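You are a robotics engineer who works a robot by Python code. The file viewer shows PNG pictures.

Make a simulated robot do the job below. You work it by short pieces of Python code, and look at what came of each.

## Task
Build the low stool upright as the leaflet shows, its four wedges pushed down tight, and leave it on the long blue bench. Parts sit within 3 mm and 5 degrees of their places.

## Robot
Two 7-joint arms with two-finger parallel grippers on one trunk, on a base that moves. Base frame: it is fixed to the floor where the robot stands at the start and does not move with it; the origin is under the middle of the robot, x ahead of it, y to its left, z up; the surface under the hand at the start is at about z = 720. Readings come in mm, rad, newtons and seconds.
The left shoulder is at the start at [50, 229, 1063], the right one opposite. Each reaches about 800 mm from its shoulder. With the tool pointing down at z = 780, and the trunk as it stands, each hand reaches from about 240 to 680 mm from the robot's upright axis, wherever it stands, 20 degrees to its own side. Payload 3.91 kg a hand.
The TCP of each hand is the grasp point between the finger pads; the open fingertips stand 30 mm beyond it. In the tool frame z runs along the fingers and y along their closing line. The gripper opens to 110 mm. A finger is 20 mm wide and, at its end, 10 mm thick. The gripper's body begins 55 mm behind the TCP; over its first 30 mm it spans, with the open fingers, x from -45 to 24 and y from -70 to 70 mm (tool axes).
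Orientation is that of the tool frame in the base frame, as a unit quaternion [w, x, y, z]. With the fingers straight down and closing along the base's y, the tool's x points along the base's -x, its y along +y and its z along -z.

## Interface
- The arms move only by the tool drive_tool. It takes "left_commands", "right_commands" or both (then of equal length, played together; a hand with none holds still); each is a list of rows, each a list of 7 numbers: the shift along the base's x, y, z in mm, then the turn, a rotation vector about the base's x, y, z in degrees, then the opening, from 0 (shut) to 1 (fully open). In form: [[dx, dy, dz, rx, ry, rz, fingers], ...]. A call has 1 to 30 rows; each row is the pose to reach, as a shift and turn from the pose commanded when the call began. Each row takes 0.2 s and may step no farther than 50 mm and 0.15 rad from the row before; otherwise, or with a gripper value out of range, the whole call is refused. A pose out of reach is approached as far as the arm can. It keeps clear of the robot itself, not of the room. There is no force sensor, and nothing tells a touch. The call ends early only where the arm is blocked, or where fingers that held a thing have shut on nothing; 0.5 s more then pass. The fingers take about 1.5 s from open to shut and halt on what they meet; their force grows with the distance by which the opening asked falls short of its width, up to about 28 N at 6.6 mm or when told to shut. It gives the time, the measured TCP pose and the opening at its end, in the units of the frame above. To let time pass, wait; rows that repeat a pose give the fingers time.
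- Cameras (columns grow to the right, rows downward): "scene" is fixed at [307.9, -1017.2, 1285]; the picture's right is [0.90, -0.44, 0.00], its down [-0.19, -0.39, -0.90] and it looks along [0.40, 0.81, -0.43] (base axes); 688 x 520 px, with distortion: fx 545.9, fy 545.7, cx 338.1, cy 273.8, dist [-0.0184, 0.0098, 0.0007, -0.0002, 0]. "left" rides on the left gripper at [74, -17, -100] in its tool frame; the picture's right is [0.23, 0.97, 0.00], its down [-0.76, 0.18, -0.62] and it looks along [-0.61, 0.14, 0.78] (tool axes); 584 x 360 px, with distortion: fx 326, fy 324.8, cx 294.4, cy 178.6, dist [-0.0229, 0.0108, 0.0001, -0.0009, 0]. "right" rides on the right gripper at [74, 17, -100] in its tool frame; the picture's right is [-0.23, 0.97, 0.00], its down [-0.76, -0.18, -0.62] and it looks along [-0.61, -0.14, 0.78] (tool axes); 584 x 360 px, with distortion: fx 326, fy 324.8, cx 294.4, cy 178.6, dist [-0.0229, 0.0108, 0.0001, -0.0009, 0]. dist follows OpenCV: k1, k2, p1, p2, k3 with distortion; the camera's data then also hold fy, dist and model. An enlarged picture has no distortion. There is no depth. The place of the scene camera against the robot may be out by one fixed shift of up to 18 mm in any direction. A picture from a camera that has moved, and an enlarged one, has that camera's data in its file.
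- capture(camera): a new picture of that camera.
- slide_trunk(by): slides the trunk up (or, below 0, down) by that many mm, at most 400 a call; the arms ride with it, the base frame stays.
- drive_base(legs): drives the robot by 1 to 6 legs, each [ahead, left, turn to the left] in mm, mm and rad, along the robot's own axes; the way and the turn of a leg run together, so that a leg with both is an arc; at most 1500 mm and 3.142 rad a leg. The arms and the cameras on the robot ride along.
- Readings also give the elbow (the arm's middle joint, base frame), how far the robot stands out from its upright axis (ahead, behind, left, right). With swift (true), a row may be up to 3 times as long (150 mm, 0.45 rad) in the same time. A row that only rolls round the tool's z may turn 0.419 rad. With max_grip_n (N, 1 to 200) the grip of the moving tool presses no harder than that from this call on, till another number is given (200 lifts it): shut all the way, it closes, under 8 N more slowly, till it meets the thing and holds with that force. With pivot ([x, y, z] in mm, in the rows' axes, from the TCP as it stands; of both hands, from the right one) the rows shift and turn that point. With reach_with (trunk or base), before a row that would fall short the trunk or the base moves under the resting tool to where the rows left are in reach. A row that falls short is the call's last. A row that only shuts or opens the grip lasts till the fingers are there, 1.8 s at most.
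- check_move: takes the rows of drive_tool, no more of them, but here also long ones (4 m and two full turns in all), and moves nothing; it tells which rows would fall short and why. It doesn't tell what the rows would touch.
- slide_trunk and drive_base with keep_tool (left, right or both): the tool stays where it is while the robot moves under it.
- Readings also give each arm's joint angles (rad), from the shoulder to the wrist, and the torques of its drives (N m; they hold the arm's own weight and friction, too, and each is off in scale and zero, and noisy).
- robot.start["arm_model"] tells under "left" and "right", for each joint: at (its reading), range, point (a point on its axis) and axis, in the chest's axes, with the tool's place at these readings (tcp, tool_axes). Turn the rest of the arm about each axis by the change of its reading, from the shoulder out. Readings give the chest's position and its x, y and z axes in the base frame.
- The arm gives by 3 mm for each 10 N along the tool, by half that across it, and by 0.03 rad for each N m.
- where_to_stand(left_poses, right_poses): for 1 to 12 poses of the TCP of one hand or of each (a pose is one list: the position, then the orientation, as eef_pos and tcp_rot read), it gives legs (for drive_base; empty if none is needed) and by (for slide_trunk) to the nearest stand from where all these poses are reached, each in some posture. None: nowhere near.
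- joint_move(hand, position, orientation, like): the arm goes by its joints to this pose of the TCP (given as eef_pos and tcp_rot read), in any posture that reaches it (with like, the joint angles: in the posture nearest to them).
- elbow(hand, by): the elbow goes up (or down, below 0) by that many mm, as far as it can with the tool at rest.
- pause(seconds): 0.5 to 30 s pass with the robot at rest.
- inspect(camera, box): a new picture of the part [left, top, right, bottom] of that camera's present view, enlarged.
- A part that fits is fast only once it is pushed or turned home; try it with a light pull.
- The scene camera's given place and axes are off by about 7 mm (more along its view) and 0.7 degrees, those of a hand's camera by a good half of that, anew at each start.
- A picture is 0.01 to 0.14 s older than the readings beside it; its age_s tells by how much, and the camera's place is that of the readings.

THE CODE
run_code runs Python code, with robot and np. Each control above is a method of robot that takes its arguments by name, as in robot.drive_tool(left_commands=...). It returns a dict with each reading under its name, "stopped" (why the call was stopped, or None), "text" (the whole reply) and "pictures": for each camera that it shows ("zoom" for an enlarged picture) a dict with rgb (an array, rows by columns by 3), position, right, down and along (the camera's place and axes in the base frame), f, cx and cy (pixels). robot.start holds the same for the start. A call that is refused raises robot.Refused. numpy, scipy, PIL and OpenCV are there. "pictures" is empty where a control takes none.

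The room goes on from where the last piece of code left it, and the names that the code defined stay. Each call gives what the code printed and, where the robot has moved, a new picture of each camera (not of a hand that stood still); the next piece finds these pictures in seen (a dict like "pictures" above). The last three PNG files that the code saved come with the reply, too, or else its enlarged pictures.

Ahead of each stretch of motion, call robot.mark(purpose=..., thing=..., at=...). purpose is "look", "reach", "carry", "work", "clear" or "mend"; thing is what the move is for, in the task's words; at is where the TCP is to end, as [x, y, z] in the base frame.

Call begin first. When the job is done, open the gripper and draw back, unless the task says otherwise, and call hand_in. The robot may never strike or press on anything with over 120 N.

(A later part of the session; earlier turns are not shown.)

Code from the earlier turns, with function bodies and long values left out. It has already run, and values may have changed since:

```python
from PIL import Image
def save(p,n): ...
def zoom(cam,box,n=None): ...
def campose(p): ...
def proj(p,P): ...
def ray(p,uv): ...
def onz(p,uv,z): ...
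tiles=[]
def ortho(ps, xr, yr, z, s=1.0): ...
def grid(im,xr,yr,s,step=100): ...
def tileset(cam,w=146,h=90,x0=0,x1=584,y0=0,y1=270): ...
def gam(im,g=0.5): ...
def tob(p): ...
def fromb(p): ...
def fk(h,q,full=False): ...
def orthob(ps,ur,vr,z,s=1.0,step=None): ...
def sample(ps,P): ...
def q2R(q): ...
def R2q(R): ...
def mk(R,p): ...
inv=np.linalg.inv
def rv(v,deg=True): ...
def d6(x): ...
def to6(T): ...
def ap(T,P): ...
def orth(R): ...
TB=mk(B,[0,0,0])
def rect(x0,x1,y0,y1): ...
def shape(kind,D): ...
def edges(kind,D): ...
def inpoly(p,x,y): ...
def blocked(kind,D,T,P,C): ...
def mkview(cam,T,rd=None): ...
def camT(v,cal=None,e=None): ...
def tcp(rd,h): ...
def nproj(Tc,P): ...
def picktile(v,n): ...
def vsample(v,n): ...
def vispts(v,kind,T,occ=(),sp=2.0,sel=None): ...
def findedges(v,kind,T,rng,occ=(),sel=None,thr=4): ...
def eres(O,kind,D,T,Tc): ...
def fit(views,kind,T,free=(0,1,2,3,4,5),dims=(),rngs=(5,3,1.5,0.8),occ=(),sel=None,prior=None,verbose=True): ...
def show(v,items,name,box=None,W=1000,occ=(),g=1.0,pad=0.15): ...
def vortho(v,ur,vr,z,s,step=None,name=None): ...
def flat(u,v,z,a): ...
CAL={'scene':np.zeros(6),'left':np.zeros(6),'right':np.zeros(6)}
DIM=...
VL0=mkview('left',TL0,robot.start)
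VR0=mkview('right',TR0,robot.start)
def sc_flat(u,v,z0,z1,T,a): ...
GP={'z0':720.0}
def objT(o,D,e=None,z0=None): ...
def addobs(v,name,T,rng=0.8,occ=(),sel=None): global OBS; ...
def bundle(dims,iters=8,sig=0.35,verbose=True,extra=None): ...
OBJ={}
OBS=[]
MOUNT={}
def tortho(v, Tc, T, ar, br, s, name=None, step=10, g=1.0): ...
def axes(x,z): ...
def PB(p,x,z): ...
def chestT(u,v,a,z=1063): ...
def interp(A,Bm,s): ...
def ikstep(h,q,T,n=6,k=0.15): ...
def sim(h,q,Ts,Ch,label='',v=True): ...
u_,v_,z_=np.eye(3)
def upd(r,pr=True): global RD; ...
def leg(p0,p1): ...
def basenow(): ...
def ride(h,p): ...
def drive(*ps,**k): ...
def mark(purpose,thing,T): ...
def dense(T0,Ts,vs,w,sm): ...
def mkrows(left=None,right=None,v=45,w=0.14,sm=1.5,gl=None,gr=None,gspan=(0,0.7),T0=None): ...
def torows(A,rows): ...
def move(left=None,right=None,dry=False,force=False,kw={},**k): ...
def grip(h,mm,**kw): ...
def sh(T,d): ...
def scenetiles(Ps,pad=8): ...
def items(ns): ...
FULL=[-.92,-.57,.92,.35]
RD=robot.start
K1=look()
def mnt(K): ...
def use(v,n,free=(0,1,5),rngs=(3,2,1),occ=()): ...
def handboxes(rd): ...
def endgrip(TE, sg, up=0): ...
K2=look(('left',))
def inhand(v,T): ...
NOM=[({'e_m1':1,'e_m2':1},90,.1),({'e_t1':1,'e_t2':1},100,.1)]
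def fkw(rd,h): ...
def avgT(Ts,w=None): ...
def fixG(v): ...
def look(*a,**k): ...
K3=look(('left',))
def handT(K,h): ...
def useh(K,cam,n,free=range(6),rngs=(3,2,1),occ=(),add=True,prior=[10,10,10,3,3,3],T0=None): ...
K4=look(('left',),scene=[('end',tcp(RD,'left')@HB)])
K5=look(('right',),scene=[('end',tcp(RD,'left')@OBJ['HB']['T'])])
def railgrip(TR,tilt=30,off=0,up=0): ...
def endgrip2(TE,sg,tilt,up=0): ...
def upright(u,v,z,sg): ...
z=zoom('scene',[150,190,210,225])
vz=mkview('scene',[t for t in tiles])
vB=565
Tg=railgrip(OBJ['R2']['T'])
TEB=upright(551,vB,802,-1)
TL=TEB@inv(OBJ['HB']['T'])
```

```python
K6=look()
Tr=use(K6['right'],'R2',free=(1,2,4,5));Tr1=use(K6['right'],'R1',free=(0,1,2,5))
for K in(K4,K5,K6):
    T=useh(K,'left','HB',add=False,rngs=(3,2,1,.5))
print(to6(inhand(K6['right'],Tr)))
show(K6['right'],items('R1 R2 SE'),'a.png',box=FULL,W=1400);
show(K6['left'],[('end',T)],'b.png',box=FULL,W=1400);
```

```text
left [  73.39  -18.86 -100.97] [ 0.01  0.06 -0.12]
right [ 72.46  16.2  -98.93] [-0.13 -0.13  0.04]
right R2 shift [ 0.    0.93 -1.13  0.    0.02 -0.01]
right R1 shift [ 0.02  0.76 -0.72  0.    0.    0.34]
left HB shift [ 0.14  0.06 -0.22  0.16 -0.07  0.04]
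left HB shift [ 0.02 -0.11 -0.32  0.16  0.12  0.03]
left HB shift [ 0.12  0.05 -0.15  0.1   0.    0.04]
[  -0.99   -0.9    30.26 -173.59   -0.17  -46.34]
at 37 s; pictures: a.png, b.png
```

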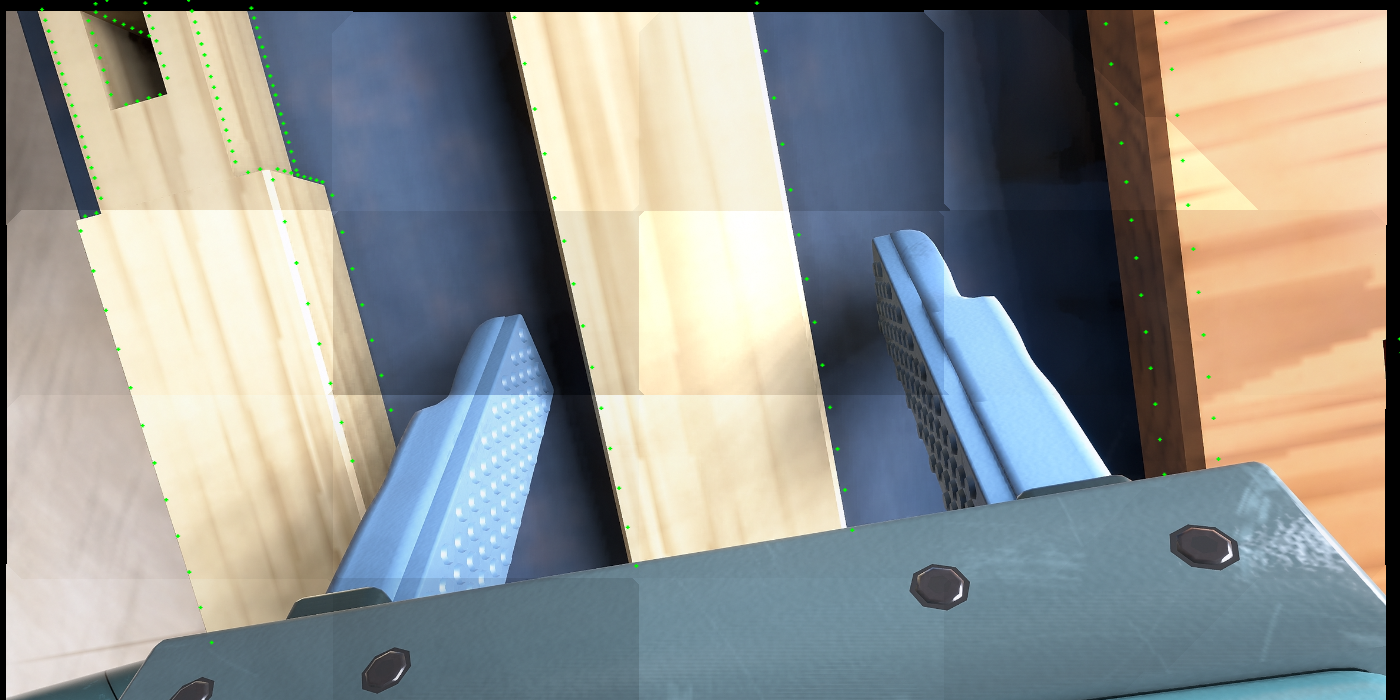

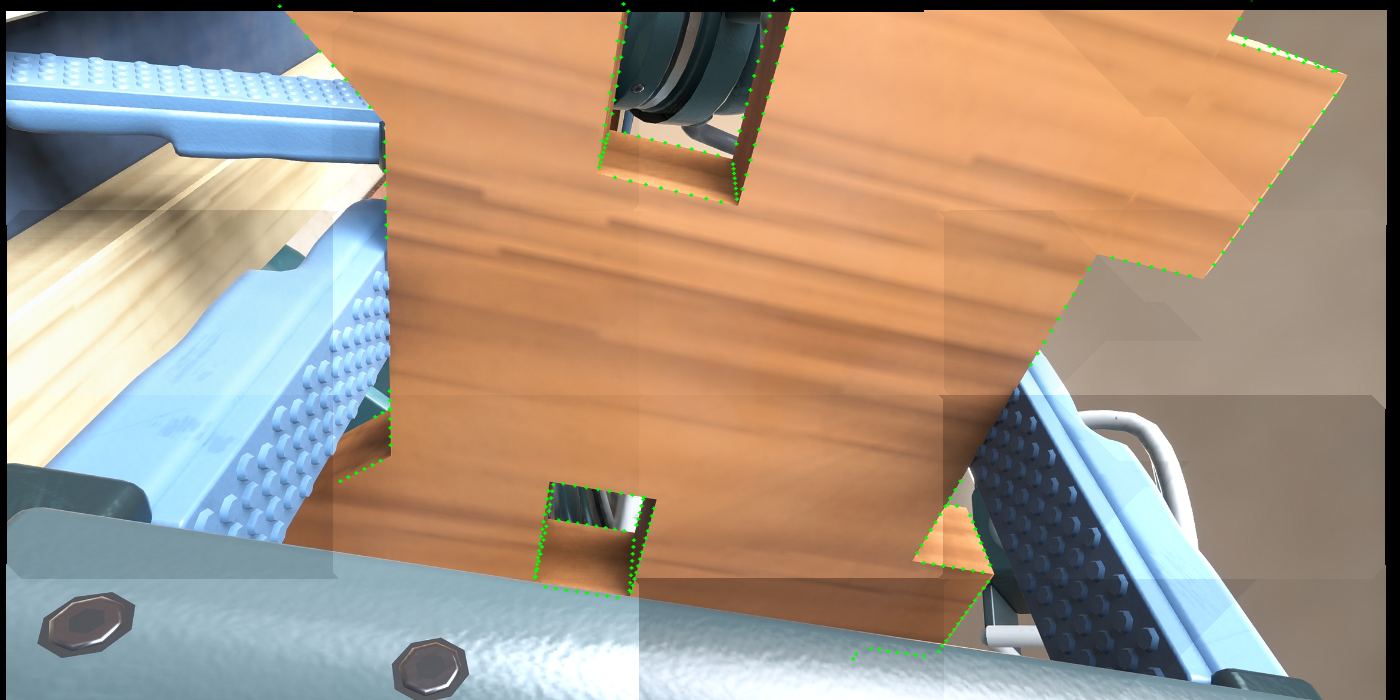

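```python
for h in('left','right'):
    new=MOUNT[h].copy();new[2,3]=-100;CAL[h]=to6(inv(new)@MOUNT[h]@d6(CAL[h]));MOUNT[h]=new
def fixG(v):
    h=v['cam'];v.setdefault('G0',v['G']);v['G']=avgT([sh(v['G0'],[0,0,1.5]),tcp(v['rd'],h)@MOUNT[h],fkw(v['rd'],h)@MOUNT[h]],[1,1.5,.5])
for v in [VL0,VR0]+[K[h] for K in(K1,K2,K3,K4,K5,K6) for h in('left','right')]: fixG(v)
OBS=[o for o in OBS if not(o[0] is K6['right'] and o[1]=='R2')]
bundle(list(DIM),iters=4,extra=NOM,verbose=False);print(CAL,GP)
Tr=fit([K6['right']],'rail',OBJ['R2']['T'],free=(1,5),rngs=(2,1))
HR=inhand(K6['right'],Tr);HR[1,3]=0
grip('right',0)
Tn=tcp(RD,'right')
Tp=flat(596,364,867,90)@inv(HR)
mark('carry','first rail',flat(596,vB-130,867,90)@inv(HR))
move(right=[sh(Tn,[0,0,26]),sh(Tp,[-8,-14,-98]),sh(Tp,[0,-14,0]),Tp],v=[20,40,35,12])
OBJ['HR2']=dict(kind='rail',T=HR,free=tuple(range(6)),hand='right')
K7=look(scene=[('end',TEB),('rail',flat(596,364,867,90))])
it=[('end',handT(K7,'left')@OBJ['HB']['T']),('rail',handT(K7,'right')@HR)]
show(K7['left'],it,'a.png',box=[-.3,-.57,.25,-.2],W=1000);show(K7['scene'],it,'b.png',W=1000);
```

```text
{'scene': array([ 2.85, 11.47,  3.64,  0.15, -0.09,  0.38]), 'left': array([-2.12, -0.78,  7.46, -0.07,  0.16, -0.19]), 'right': array([-0.56,  2.26, -5.52,  0.16,  0.24,  0.17])} {'z0': np.float64(720.1261768540683), 'pd': 0.7, 'pz': 30.0}
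rail [('right', 24, 0.09)] b [584.22 509.04 730.1    0.     0.    89.77] {}
t 38.7 stopped None base [148.79 198.68] 10.2 chest z 1064.9 out [580.0, 295.0, 549.0, 295.0]
  left [551.79 587.67 880.  ] x [1.0, 0.008, 0.001] z [0.008, -1.0, 0.003] w 103.6 q [ 59.  58. -74.  59. -11.  99. -18.] tq [14.44, 3.25, 5.88, 0.21, 2.08, 0.64, -0.01] elb [276. 709. 975.]
  right [584.59 495.26 754.6 ] x [-0.001, 0.864, 0.503] z [-0.001, 0.503, -0.864] w 43.7 q [ 72. -12. -92.  55. -99.  52. -15.] tq [10.81, -1.44, 4.87, 1.38, 0.03, -0.48, -0.02] elb [504. 112. 970.]
11 rows; every row is in reach
t 41.3 stopped None base [148.79 198.68] 10.2 chest z 1065.1 out [580.0, 295.0, 549.0, 364.0]
  left [551.88 587.64 879.9 ] x [1.0, 0.008, 0.001] z [0.008, -1.0, 0.003] w 103.6 q [ 59.  58. -74.  59. -11.  99. -18.] tq [14.56, 3.42, 5.92, 0.27, 2.11, 0.65, -0.03] elb [276. 709. 975.]
  right [595.6  348.16 892.1 ] x [-0.003, 0.869, 0.495] z [0.011, 0.495, -0.869] w 43.7 q [ 86.  18. -86.  94. -92.  63.  -5.] tq [11.36, 0.08, 6.84, 0.27, -0.07, -0.64, -0.03] elb [ 551.  -41. 1043.]
left [  73.29  -18.86 -101.  ] [ 0.02  0.05 -0.12]
right [ 73.09  17.25 -99.26] [-0.07  0.01  0.04]
at 41 s; pictures: scene, right, a.png, b.png
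```

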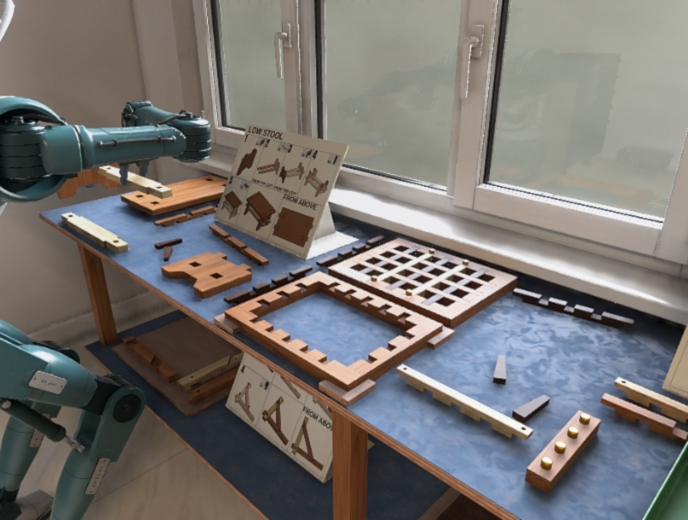

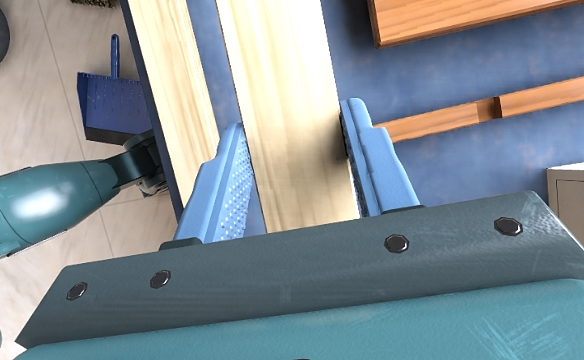

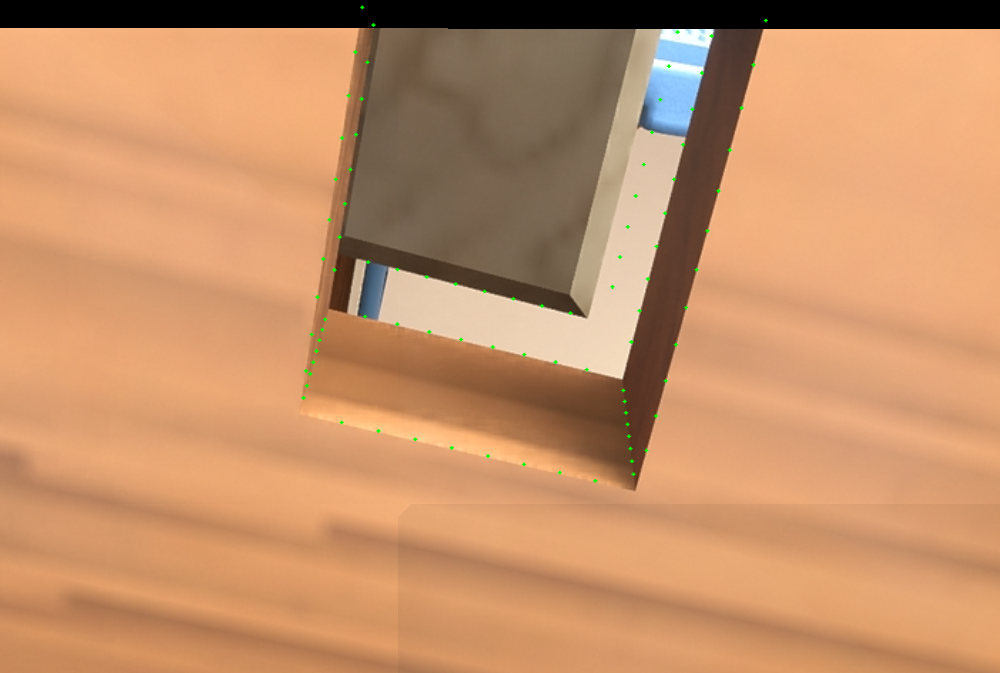

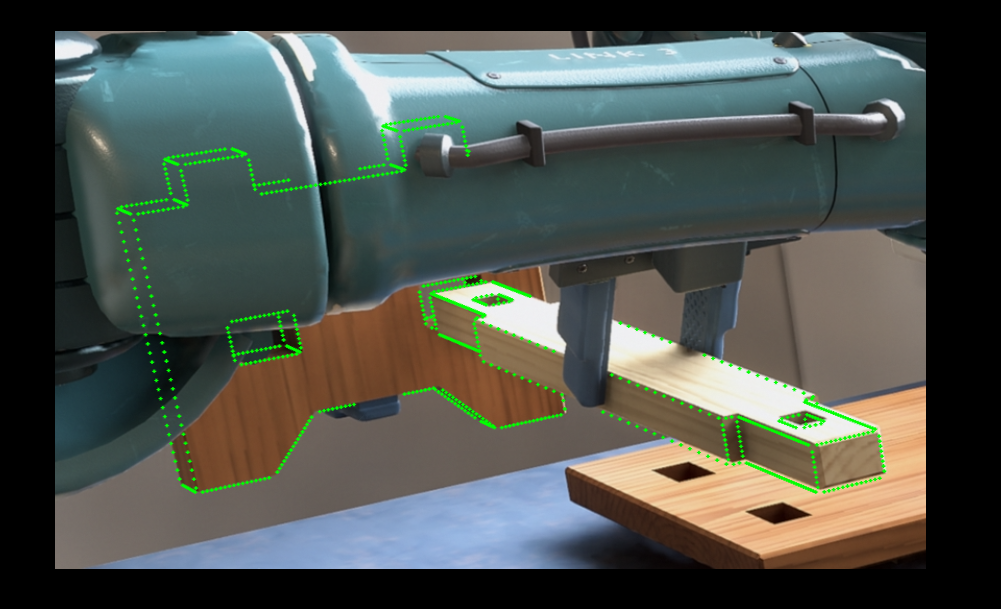

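```python
def tie(K,n='HB',sel=None,occ=(),free=(0,1)):
    # in-hand pose from the hand camera, then shift that view so that the scene camera agrees
    h=OBJ[n]['hand'];v=K[h];T=fit([v],'end',handT(K,h)@OBJ[n]['T'],rngs=(2,1,.5),prior=[3,3,3,2,2,2],occ=occ,verbose=False)
    print('in hand',to6(inv(OBJ[n]['T'])@inhand(v,T)))
    Ts=fit([K['scene']],'end',T,free=free,rngs=(2.5,1.5,1),sel=sel,occ=occ,prior=[3,3,3,1,1,1],verbose=False);print('scene vs hand',to6(inv(T)@Ts))
    v['e']=to6(inv(v['G'])@Ts@inv(T)@v['G']@d6(v['e']));return Ts
low=lambda a,b:max(a[1],b[1])<60 or (abs(a[0])>85 and a[0]==b[0] and min(a[1],b[1])<1)
TE=tie(K7,sel=low,occ=it[1:])
TR=fit([K7['left'],K7['scene']],'rail',it[1][1],rngs=(3,2,1,.7),occ=[('end',TE)],prior=[.7,3,3,.5,2,1])
print('rail vs mortise',to6(inv(TE@mk(np.c_[[0,0,1],[1,0,0],[0,1,0]],[-45,65,-130]))@TR),'tip',ap(inv(TE)@TR,[185,0,0]),'end',to6(inv(TEB)@TE))
it=[('end',TE),('rail',TR)]
show(K7['left'],it,'a.png',box=[-.3,-.57,.25,-.2],W=800);show(K7['scene'],it,'b.png',W=1200);
```

```text
in hand [ 0.13  0.05 -0.15  0.1   0.    0.04]
scene vs hand [-0.31  0.47  0.   -0.   -0.   -0.  ]
rail [('left', 15, 0.03), ('scene', 357, 0.08)] b [596.43 361.95 867.15  -0.79   0.02  89.89] {}
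rail vs mortise [-73.81   0.68   0.16  -0.56   0.64  -0.34] tip [-45.44  63.1  -18.83] end [-0.18  0.47  0.71 -0.12  0.24  0.08]
at 41 s; pictures: a.png, b.png
```

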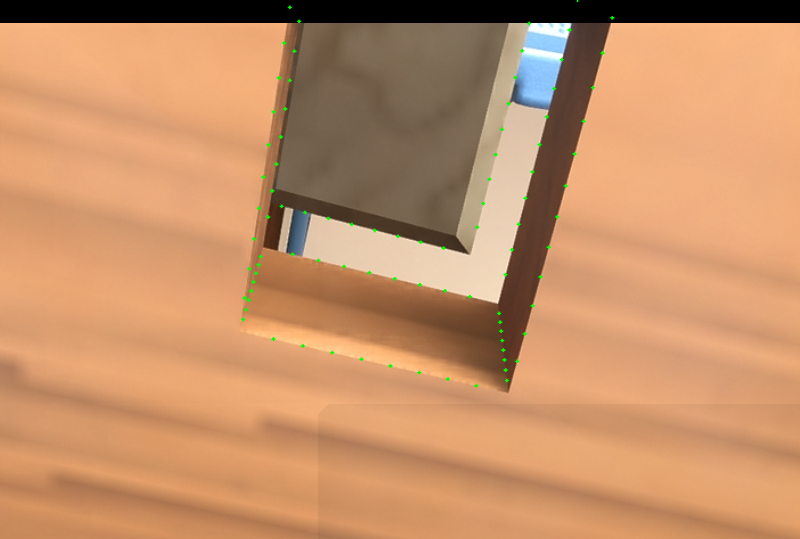

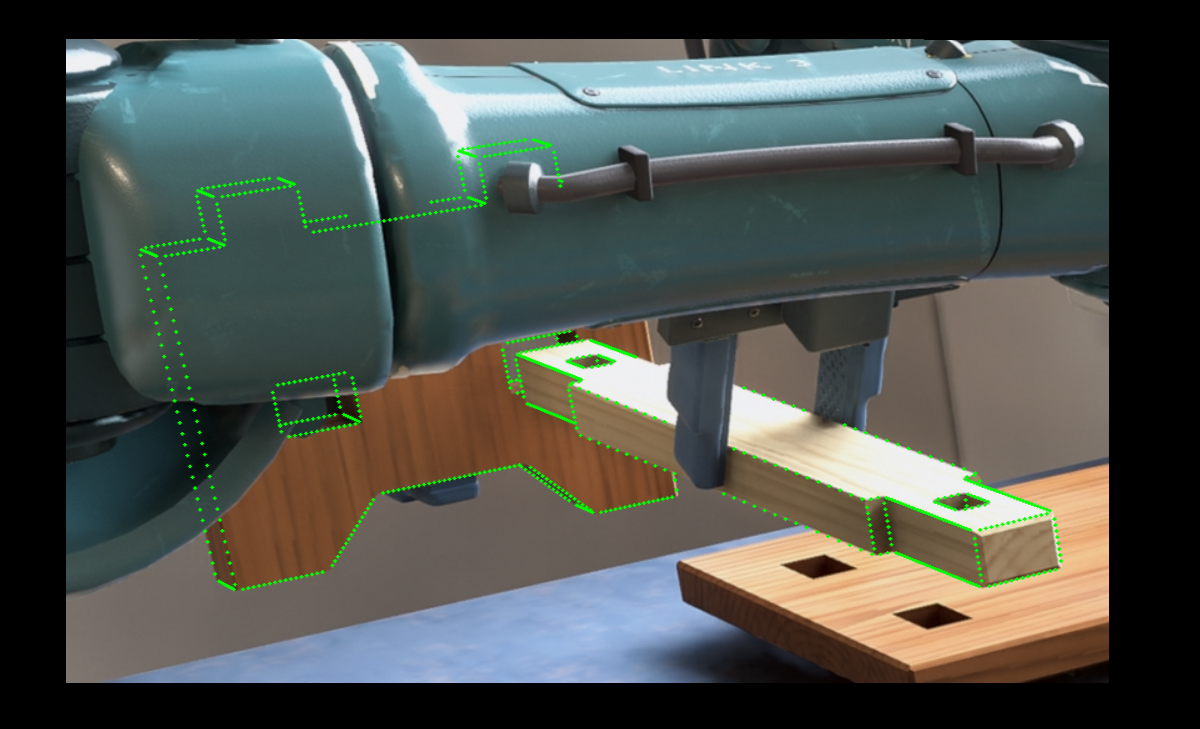

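```python
def home(TE,x): return TE@mk(np.c_[[0,0,1],[1,0,0],[0,1,0]],[x,65,-130])
HRn=inv(tcp(RD,'right'))@TR
G=lambda d:home(TE,-45)@mk(np.eye(3),[d,0,0])@inv(HRn)
mark('work','first rail',G(0))
move(right=[G(-69),G(-56)],v=[2.5,5],sm=1)
K8=look(('left',),scene=[('end',TEB),('rail',TR)])
TR=tcp(RD,'right')@HRn
TE=tie(K8,sel=low,occ=[('rail',TR)])
TR=fit([K8['left'],K8['scene']],'rail',TR,rngs=(2,1,.7),occ=[('end',TE)],prior=[.7,3,3,.5,2,1])
print('rail vs mortise',to6(inv(home(TE,-45))@TR),'tip',ap(inv(TE)@TR,[185,0,0]),'end',to6(inv(TEB)@TE))
it=[('end',TE),('rail',TR)]
show(K8['left'],it,'a.png',box=[-.3,-.57,.25,-.2],W=800);show(K8['scene'],it,'b.png',W=1000);
```

```text
6 rows; every row is in reach
t 42.8 stopped None base [148.79 198.68] 10.2 chest z 1065.1 out [580.0, 295.0, 549.0, 348.0]
  left [551.82 587.77 879.7 ] x [1.0, 0.008, 0.001] z [0.008, -1.0, 0.003] w 103.6 q [ 59.  58. -75.  59. -11.  99. -18.] tq [14.64, 3.2, 5.77, 0.66, 2.2, 0.63, -0.04] elb [276. 709. 975.]
  right [597.61 366.29 891.6 ] x [-0.004, 0.863, 0.505] z [-0.001, 0.505, -0.863] w 43.7 q [ 85.  15. -86.  90. -91.  63.  -6.] tq [11.1, 0.1, 6.6, 0.23, -0.02, -0.64, -0.08] elb [ 550.  -23. 1040.]
left [  73.33  -18.76 -101.1 ] [ 0.03  0.05 -0.15]
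right [ 74.08  16.2  -99.72] [-0.21  0.1  -0.14]
in hand [ 0.13  0.04 -0.13  0.09  0.01  0.05]
scene vs hand [-0.31  0.64  0.   -0.    0.    0.  ]
rail [('left', 18, 0.08), ('scene', 337, 0.08)] b [597.4  380.36 866.81   0.11  -0.01  90.38] {}
rail vs mortise [-55.54  -0.42  -0.04  -0.04   0.06   0.13] tip [-44.99  64.77  -0.54] end [-0.07  0.37  0.86 -0.14  0.24  0.1 ]
at 43 s; pictures: scene, right, a.png, b.png
```

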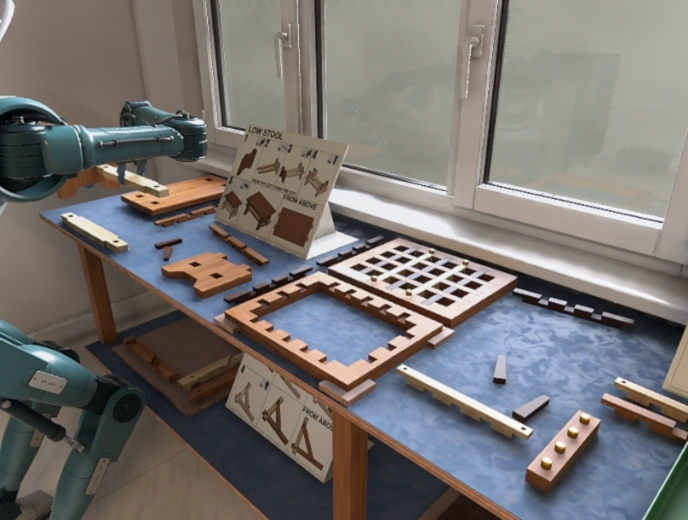

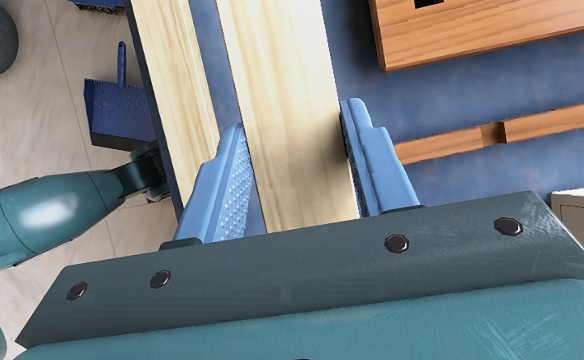

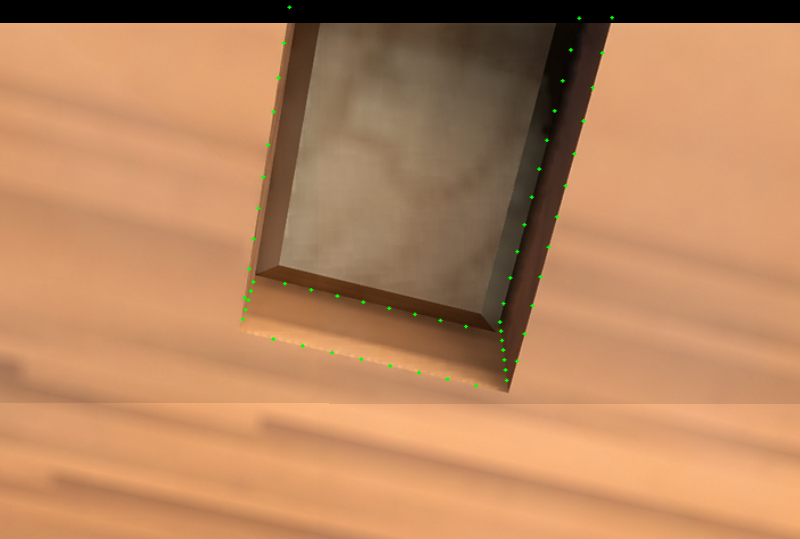

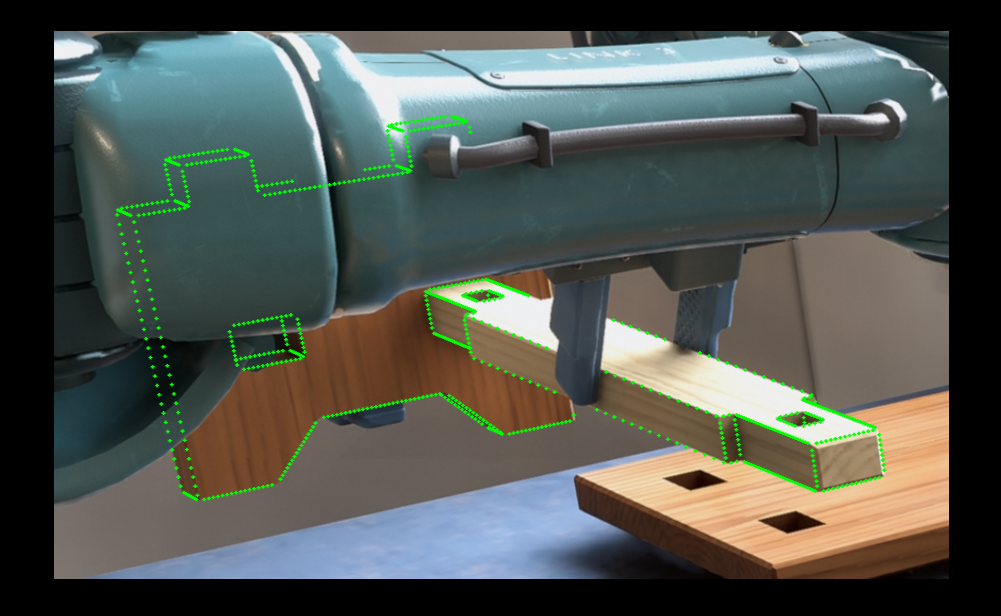

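```python
HRn=inv(tcp(RD,'right'))@TR
move(right=[G(-8),G(1.5)],v=[12,4],sm=1)
def railcheck(x,name=True):
    global K,TE,TR
    TR=tcp(RD,'right')@HRn
    K=look(('left',),scene=[('end',TEB),('rail',TR)])
    TE=tie(K,sel=low,occ=[('rail',TR)]+OTH)
    TR=fit([K['left'],K['scene']],'rail',TR,rngs=(3,2,1,.7),occ=[('end',TE)]+OTH,prior=[3,3,3,.5,2,1])
    print('rail vs mortise',to6(inv(home(TE,x))@TR),'tip',ap(inv(TE)@TR,[185,0,0]),'end',to6(inv(TEB)@TE))
    it=[('end',TE),('rail',TR)]
    show(K['left'],it,'a.png',box=[-.5,-.57,.5,.3],W=800);show(K['scene'],it,'b.png',W=1000);
OTH=[]
railcheck(-45)
```

```text
8 rows; every row is in reach
t 44.6 stopped None base [148.79 198.68] 10.2 chest z 1065.1 out [580.0, 295.0, 549.0, 295.0]
  left [551.83 588.08 879.8 ] x [1.0, 0.009, -0.0] z [0.009, -1.0, 0.003] w 103.6 q [ 59.  58. -75.  59. -11.  99. -18.] tq [14.41, 3.18, 5.9, 0.63, 2.29, 0.67, -0.06] elb [270. 713. 974.]
  right [597.66 422.01 891.  ] x [-0.003, 0.864, 0.504] z [-0.002, 0.504, -0.864] w 43.7 q [ 86.   5. -86.  79. -92.  63.  -7.] tq [11.48, -0.94, 6.5, -0.66, 0.05, -0.69, -0.14] elb [ 545.   30. 1042.]
left [  74.31  -17.98 -100.59] [ 0.03  0.01 -0.08]
right [  73.96   15.63 -100.18] [-0.13  0.09  0.01]
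in hand [ 0.07  0.08 -0.09  0.05 -0.01  0.01]
scene vs hand [ 0.13  0.48  0.    0.   -0.    0.  ]
rail [('left', 40, 0.07), ('scene', 250, 0.08)] b [596.58 435.87 867.21   0.19   0.13  90.27] {}
rail vs mortise [-0.18  0.17  0.14  0.09  0.14 -0.02] tip [-44.89  64.67  54.82] end [ 0.03  0.57  1.03 -0.18  0.28  0.11]
at 45 s; pictures: scene, right, a.png, b.png
```

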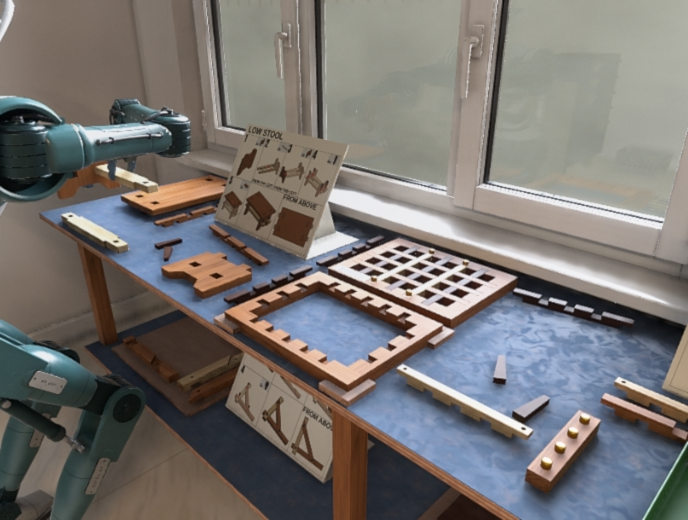

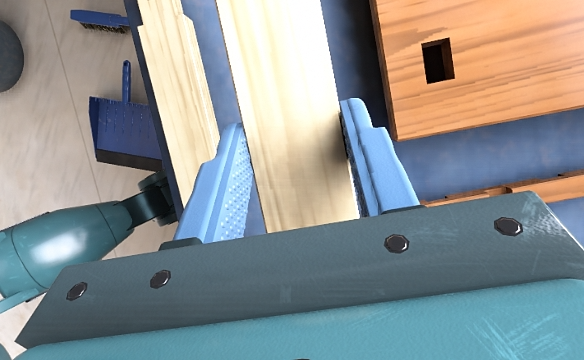

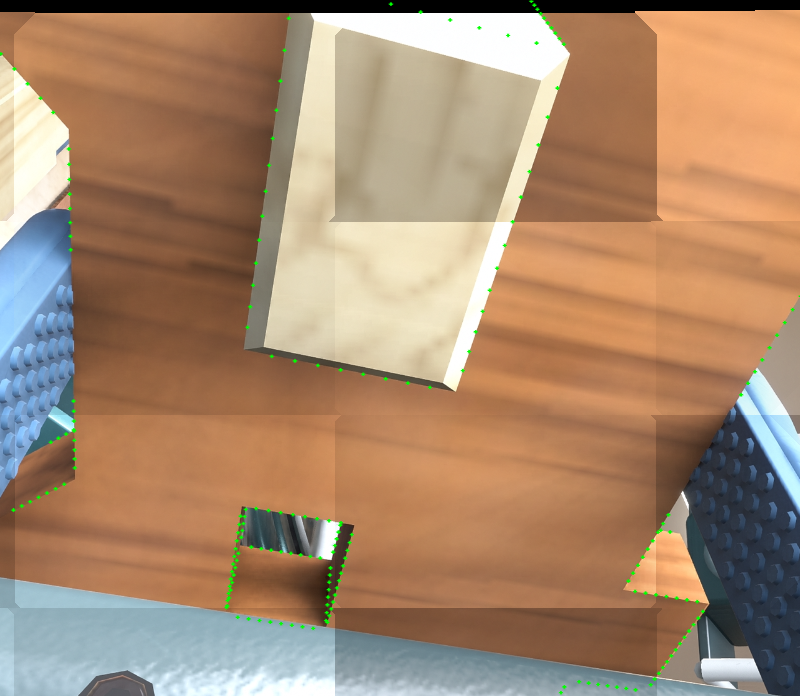

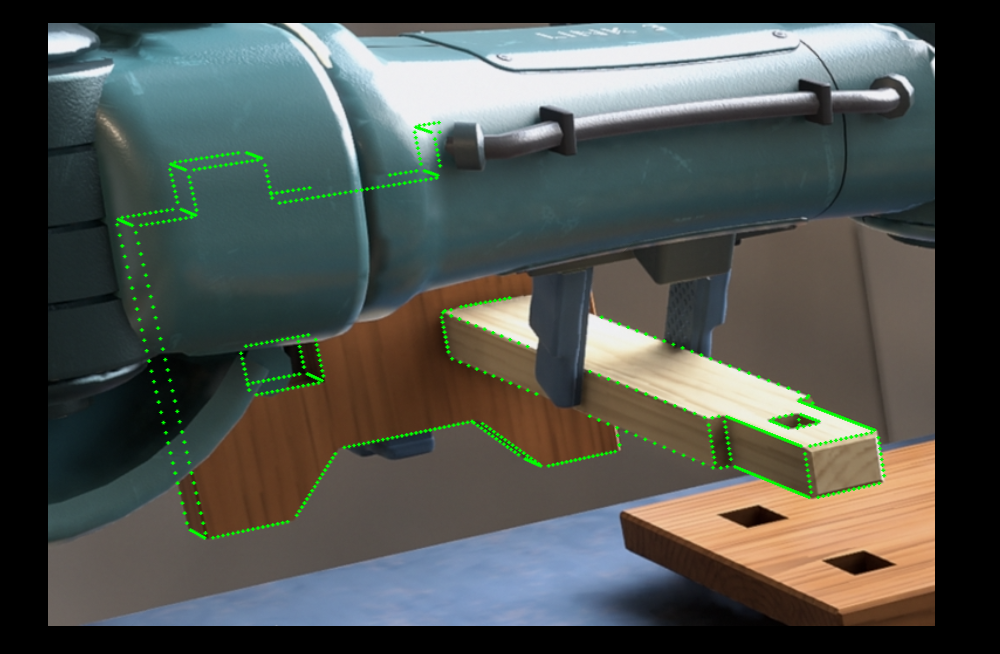

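```python
Tn=tcp(RD,'right');Tg=railgrip(OBJ['R1']['T'])
mark('clear','first rail',sh(Tn,[0,0,40]))
grip('right',68)
mark('reach','second rail',Tg)
move(right=[sh(Tn,[0,0,42]),sh(Tg,[0,0,178]),sh(Tg,[0,0,35]),Tg],v=[25,40,40,18])
K9=look(scene=[('end',TEB),('rail',TR)])
Tr=fit([K9['right']],'rail',OBJ['R1']['T'],free=(1,5),rngs=(2,1))
TE=tie(K9,sel=low,occ=[('rail',TR)])
it=[('end',TE),('rail',TR)]
show(K9['left'],it,'a.png',box=[-.5,-.57,.5,.3],W=800);show(K9['scene'],it,'b.png',W=1000);
```

```text
t 45.4 stopped None base [148.79 198.68] 10.2 chest z 1065.1 out [580.0, 295.0, 549.0, 295.0]
  left [551.82 587.77 879.4 ] x [1.0, 0.009, -0.005] z [0.009, -1.0, -0.004] w 103.6 q [ 59.  58. -75.  59. -11.  99. -18.] tq [15.39, 3.39, 6.59, 0.47, 3.02, 0.91, -0.14] elb [274. 708. 977.]
  right [596.57 423.76 892.4 ] x [-0.003, 0.864, 0.504] z [-0.002, 0.504, -0.864] w 67.5 q [ 86.   5. -86.  79. -92.  63.  -7.] tq [11.39, -0.08, 6.04, -0.26, 0.01, -0.45, -0.07] elb [ 548.   30. 1041.]
12 rows; every row is in reach
t 48.1 stopped None base [148.79 198.68] 10.2 chest z 1063.9 out [580.0, 295.0, 549.0, 295.0]
  left [551.85 587.86 879.6 ] x [1.0, 0.008, -0.004] z [0.008, -1.0, -0.004] w 103.6 q [ 59.  58. -75.  59. -11.  99. -18.] tq [14.88, 3.14, 6.46, 0.37, 2.97, 0.87, -0.09] elb [271. 709. 976.]
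  right [489.3  421.25 752.1 ] x [-0.013, 0.865, 0.502] z [-0.006, 0.502, -0.865] w 67.5 q [  75.    4. -101.   93. -114.   50.   16.] tq [10.14, -0.61, 5.98, 0.97, -0.18, -0.5, 0.02] elb [532.  35. 978.]
left [  73.56  -18.29 -102.3 ] [ 0.12 -0.12  0.04]
right [ 72.74  15.13 -99.28] [ 0.04 -0.   -0.02]
rail [('right', 23, 0.12)] b [488.47 435.04 730.1    0.     0.    90.74] {}
in hand [ 0.07  0.07 -0.1   0.06 -0.02  0.02]
scene vs hand [ 0.11  0.29 -0.    0.    0.    0.  ]
at 48 s; pictures: scene, right, a.png, b.png
```

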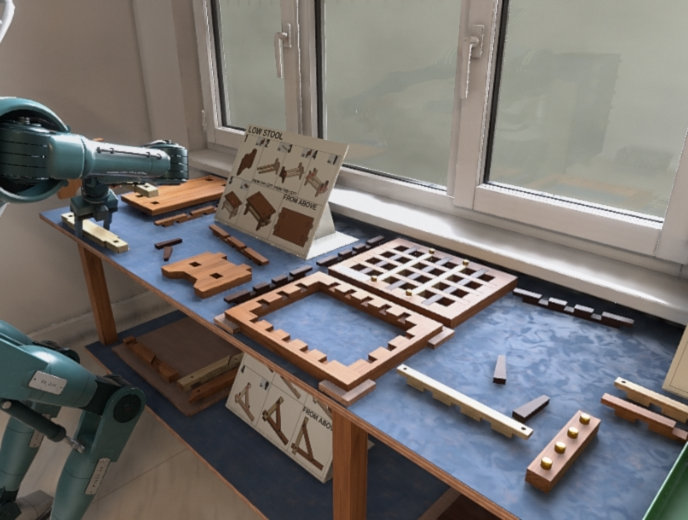

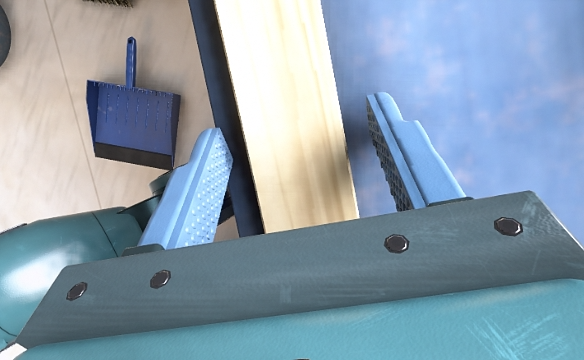

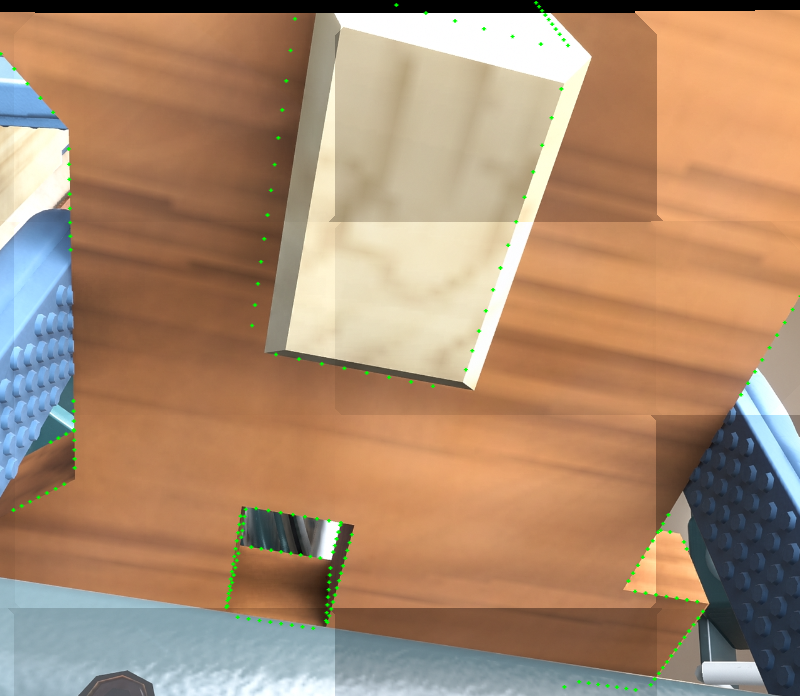

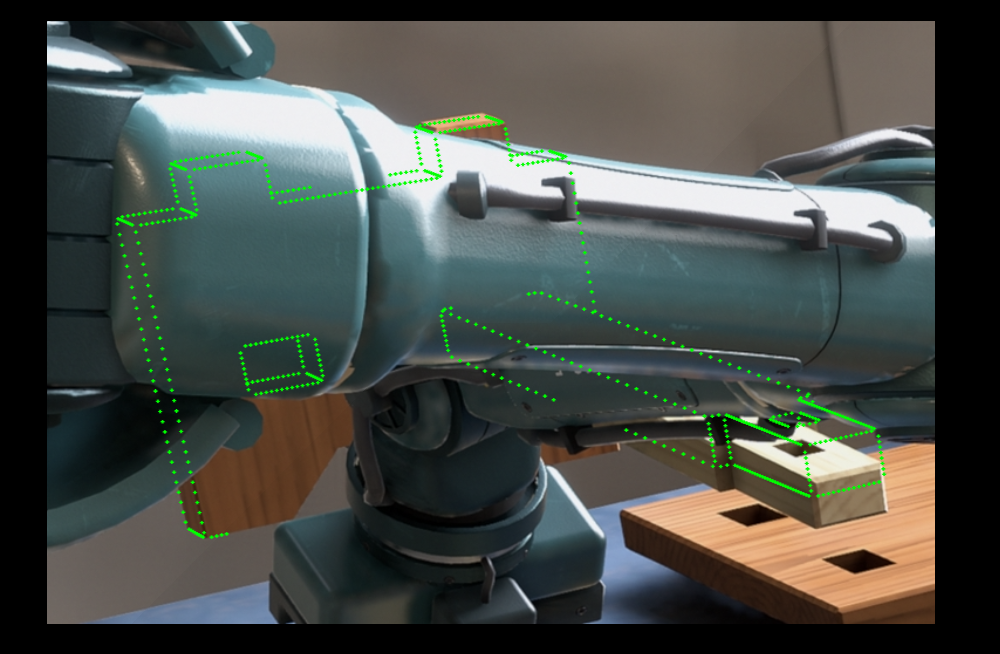

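```python
RA=fit([K9['left'],K9['scene']],'rail',TR@d6([130,0,0,0,-2.2,0])@d6([-130,0,0,0,0,0]),rngs=(2,1,.7),occ=[('end',TE)],prior=[1,3,3,.5,2,1],sel=lambda a,b:min(abs(a[0]),abs(b[0]))>119 and a[0]*b[0]>0)
print(to6(inv(home(TE,-45))@RA));OTH=[('rail',RA)]
HR=inhand(K9['right'],Tr);print(HR.round(3))
# the jaws square the rail
x=HR[:3,0].copy();x[1]=0;x/=np.linalg.norm(x);HR=mk(np.c_[x,[0,-1,0],np.cross(x,[0,-1,0])],HR[:3,3]*[1,0,1])
grip('right',0)
Tn=tcp(RD,'right');HRn=HR
G=lambda d:home(TE,45)@mk(np.eye(3),[d,0,0])@inv(HRn)
Tp=G(-72)
mark('carry','second rail',G(0))
move(right=[sh(Tn,[0,0,24]),sh(Tp,[-18,-12,-100]),sh(Tp,[-18,-12,-20]),sh(Tp,[0,-8,0]),Tp],v=[20,40,35,20,12])
railcheck(45)
```

```text
rail [('left', 34, 0.02), ('scene', 175, 0.04)] b [597.   436.15 861.58   1.89  -1.64  90.08] {}
[-0.39 -0.36 -3.9  -0.07 -1.69 -0.15]
[[ 0.86  0.    0.5   1.01]
 [ 0.   -1.    0.    0.16]
 [ 0.5  -0.   -0.86 26.29]
 [ 0.    0.    0.    1.  ]]
t 49.3 stopped None base [148.79 198.68] 10.2 chest z 1063.9 out [580.0, 295.0, 549.0, 295.0]
  left [551.82 587.77 879.5 ] x [1.0, 0.009, -0.005] z [0.009, -1.0, -0.004] w 103.6 q [ 59.  58. -75.  59. -11.  99. -18.] tq [15.42, 3.25, 6.26, 0.56, 2.96, 0.89, -0.13] elb [271. 709. 976.]
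  right [489.65 421.34 752.  ] x [-0.013, 0.865, 0.502] z [-0.006, 0.502, -0.865] w 43.7 q [  75.    4. -101.   93. -114.   50.   16.] tq [9.69, -0.67, 5.85, 0.83, -0.08, -0.45, -0.06] elb [532.  35. 978.]
10 rows; every row is in reach
time: 50.6
left_eef_pos: [330.3, 735.5, 879.5]
left_tcp_rot: [0.696, 0.698, 0.121, 0.118]
left_grip_width: 103.6
left_joint angles: [1.031, 1.009, -1.304, 1.026, -0.197, 1.728, -0.312]
left_joint torques: [14.82, 3.22, 6.13, 0.47, 2.92, 0.82, -0.11]
left_elbow: [26.7, 762.1, 975.2]
right_eef_pos: [348.3, 485.4, 796.0]
right_tcp_rot: [-0.217, 0.559, 0.786, 0.153]
right_grip_width: 5.1
right_joint a
t 50.6 stopped stopped in row 5 (right hand): the held thing left the tool; the commanded pose is now the measured one base [148.79 198.68] 10.2 chest z 1064.3 out [580.0, 295.0, 549.0, 362.0]
  left [551.76 587.89 879.5 ] x [1.0, 0.008, -0.004] z [0.008, -1.0, -0.004] w 103.6 q [ 59.  58. -75.  59. -11.  99. -18.] tq [14.82, 3.22, 6.13, 0.47, 2.92, 0.82, -0.11] elb [273. 712. 975.]
  right [487.35 345.56 796.  ] x [-0.002, 0.859, 0.512] z [-0.004, 0.512, -0.859] w 5.1 q [  80.   18. -100.  111. -114.   52.   19.] tq [9.3, -0.75, 6.18, 0.37, -0.05, -0.41, -0.12] elb [ 547.  -43. 1006.]
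left [  73.69  -18.49 -102.36] [ 0.12 -0.1   0.04]
right [ 74.    17.09 -98.78] [-0.19 -0.09  0.16]
in hand [ 0.17  0.03 -0.24  0.15 -0.    0.06]
scene vs hand [-0.39  0.38  0.   -0.    0.    0.  ]
rail [('left', 3, 0.08), ('scene', 78, 0.21)] b [488.35 358.54 774.05  -0.88  -2.28  90.46] {}
rail vs mortise [-78.41  18.51 -91.21  -2.3   -0.42   0.23] tip [ 64.27 -24.87 -23.42] end [-0.06 -0.36  2.02 -0.46  0.26  0.29]
at 51 s; pictures: scene, right, a.png, b.png
```

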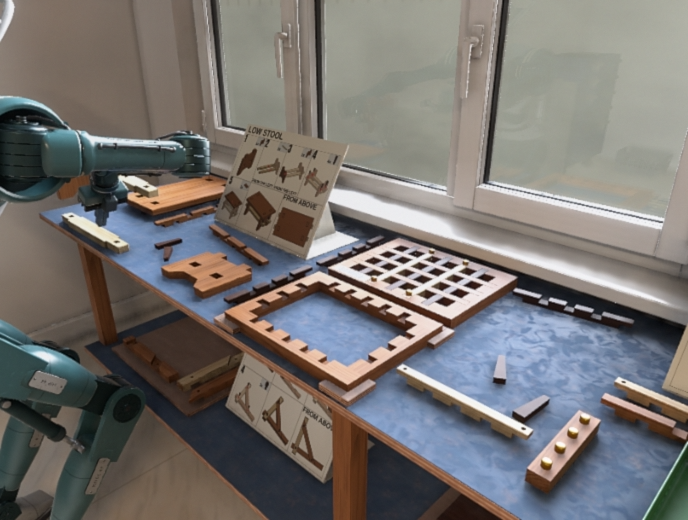

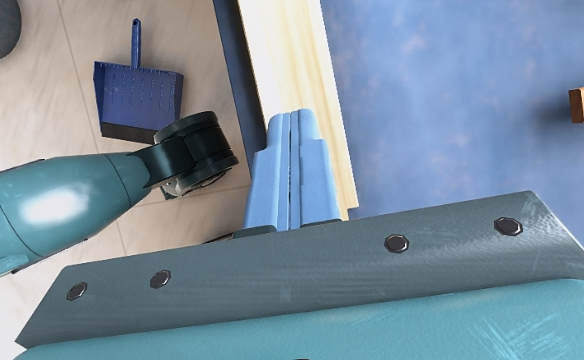

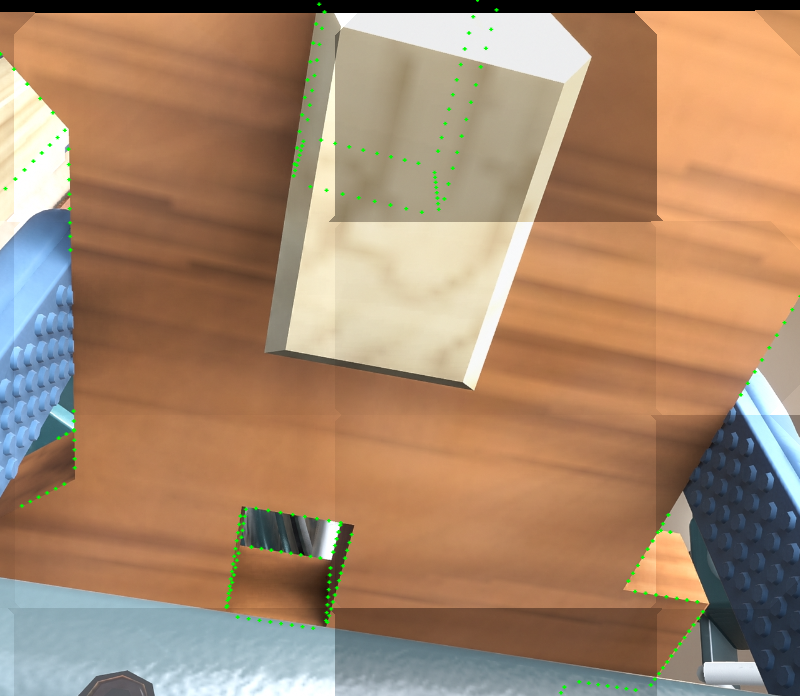

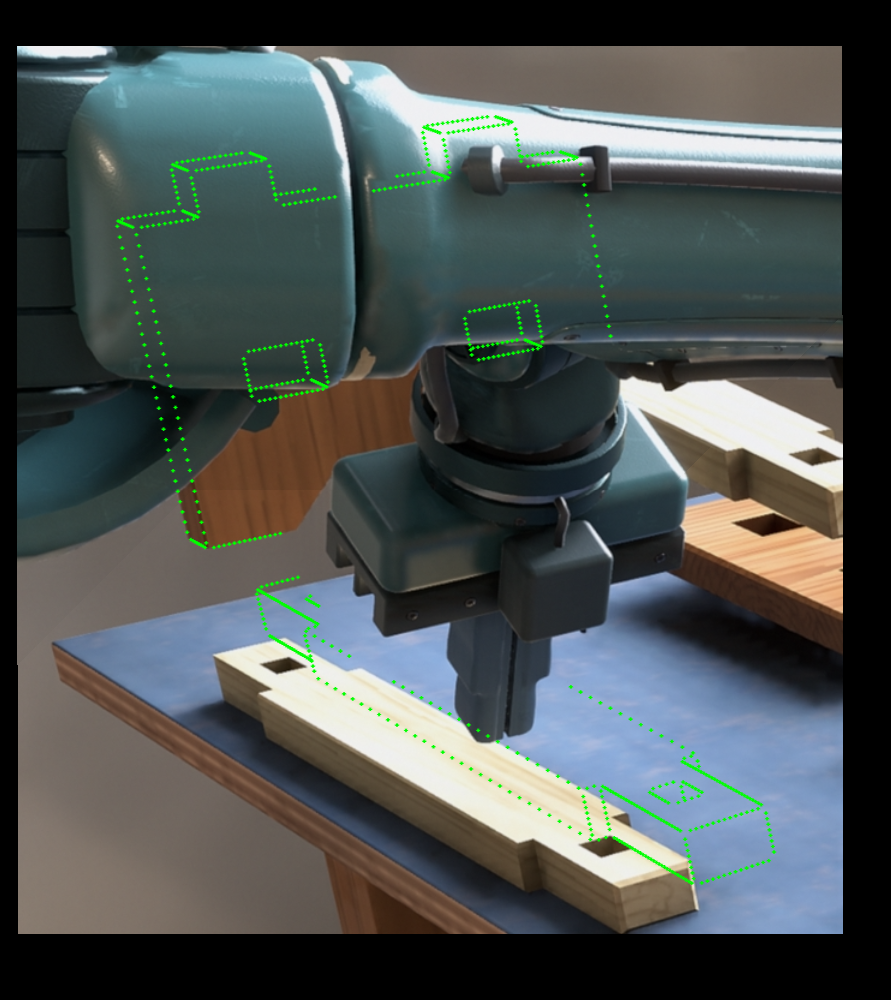

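```python
K10=look(('right',),scene=[('rail',OBJ['R1']['T'])])
T1=fit([K10['scene'],K10['right']],'rail',OBJ['R1']['T'],free=(0,1,5),rngs=(6,4,2,1))
print(to6(inv(OBJ['R1']['T'])@T1))
T1f=fit([K10['scene'],K10['right']],'rail',T1,rngs=(2,1))
show(K10['scene'],[('rail',T1)],'a.png',W=1000);show(K10['right'],[('rail',T1)],'b.png',box=FULL,W=1400);
print(RD['text'])
```

```text
left [  73.69  -18.49 -102.36] [ 0.12 -0.1   0.04]
right [ 74.    17.09 -98.78] [-0.19 -0.09  0.16]
rail [('scene', 393, 0.06), ('right', 22, 0.19)] b [488.79 432.06 730.1    0.     0.    90.55] {}
[-2.99 -0.76  0.    0.    0.   -0.13]
rail [('scene', 393, 0.09), ('right', 22, 0.07)] b [488.62 431.62 730.25   0.18   0.19  90.55] {}
time: 50.6
left_eef_pos: [330.3, 735.5, 879.5]
left_tcp_rot: [0.696, 0.698, 0.121, 0.118]
left_grip_width: 103.6
left_joint angles: [1.031, 1.009, -1.304, 1.026, -0.197, 1.728, -0.312]
left_joint torques: [14.82, 3.22, 6.13, 0.47, 2.92, 0.82, -0.11]
left_elbow: [26.7, 762.1, 975.2]
right_eef_pos: [348.3, 485.4, 796.0]
right_tcp_rot: [-0.217, 0.559, 0.786, 0.153]
right_grip_width: 5.1
right_joint angles: [1.389, 0.318, -1.738, 1.941, -1.981, 0.911, 0.328]
right_joint torques: [9.3, -0.75, 6.18, 0.37, -0.05, -0.41, -0.12]
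right_elbow: [531.6, 137.3, 1006.5]
right joints allow a turn about the tool's z of: [3.316, -4.887]
trunk travel left (down, up): [-284.0, 219.0]
robot x, y, heading: [76.0, 236.3, 0.509]
stands out: [580.0, 295.0, 549.0, 362.0]
chest position: [78.1, 238.7, 1064.3]
chest axes: [[0.8739, 0.4861, -0.0003], [-0.4861, 0.8739, -0.0002], [0.0001, 0.0003, 1.0]]
stopped in row 5 (right hand): the held thing left the tool; the commanded pose is now the measured one
at 51 s; pictures: a.png, b.png
```

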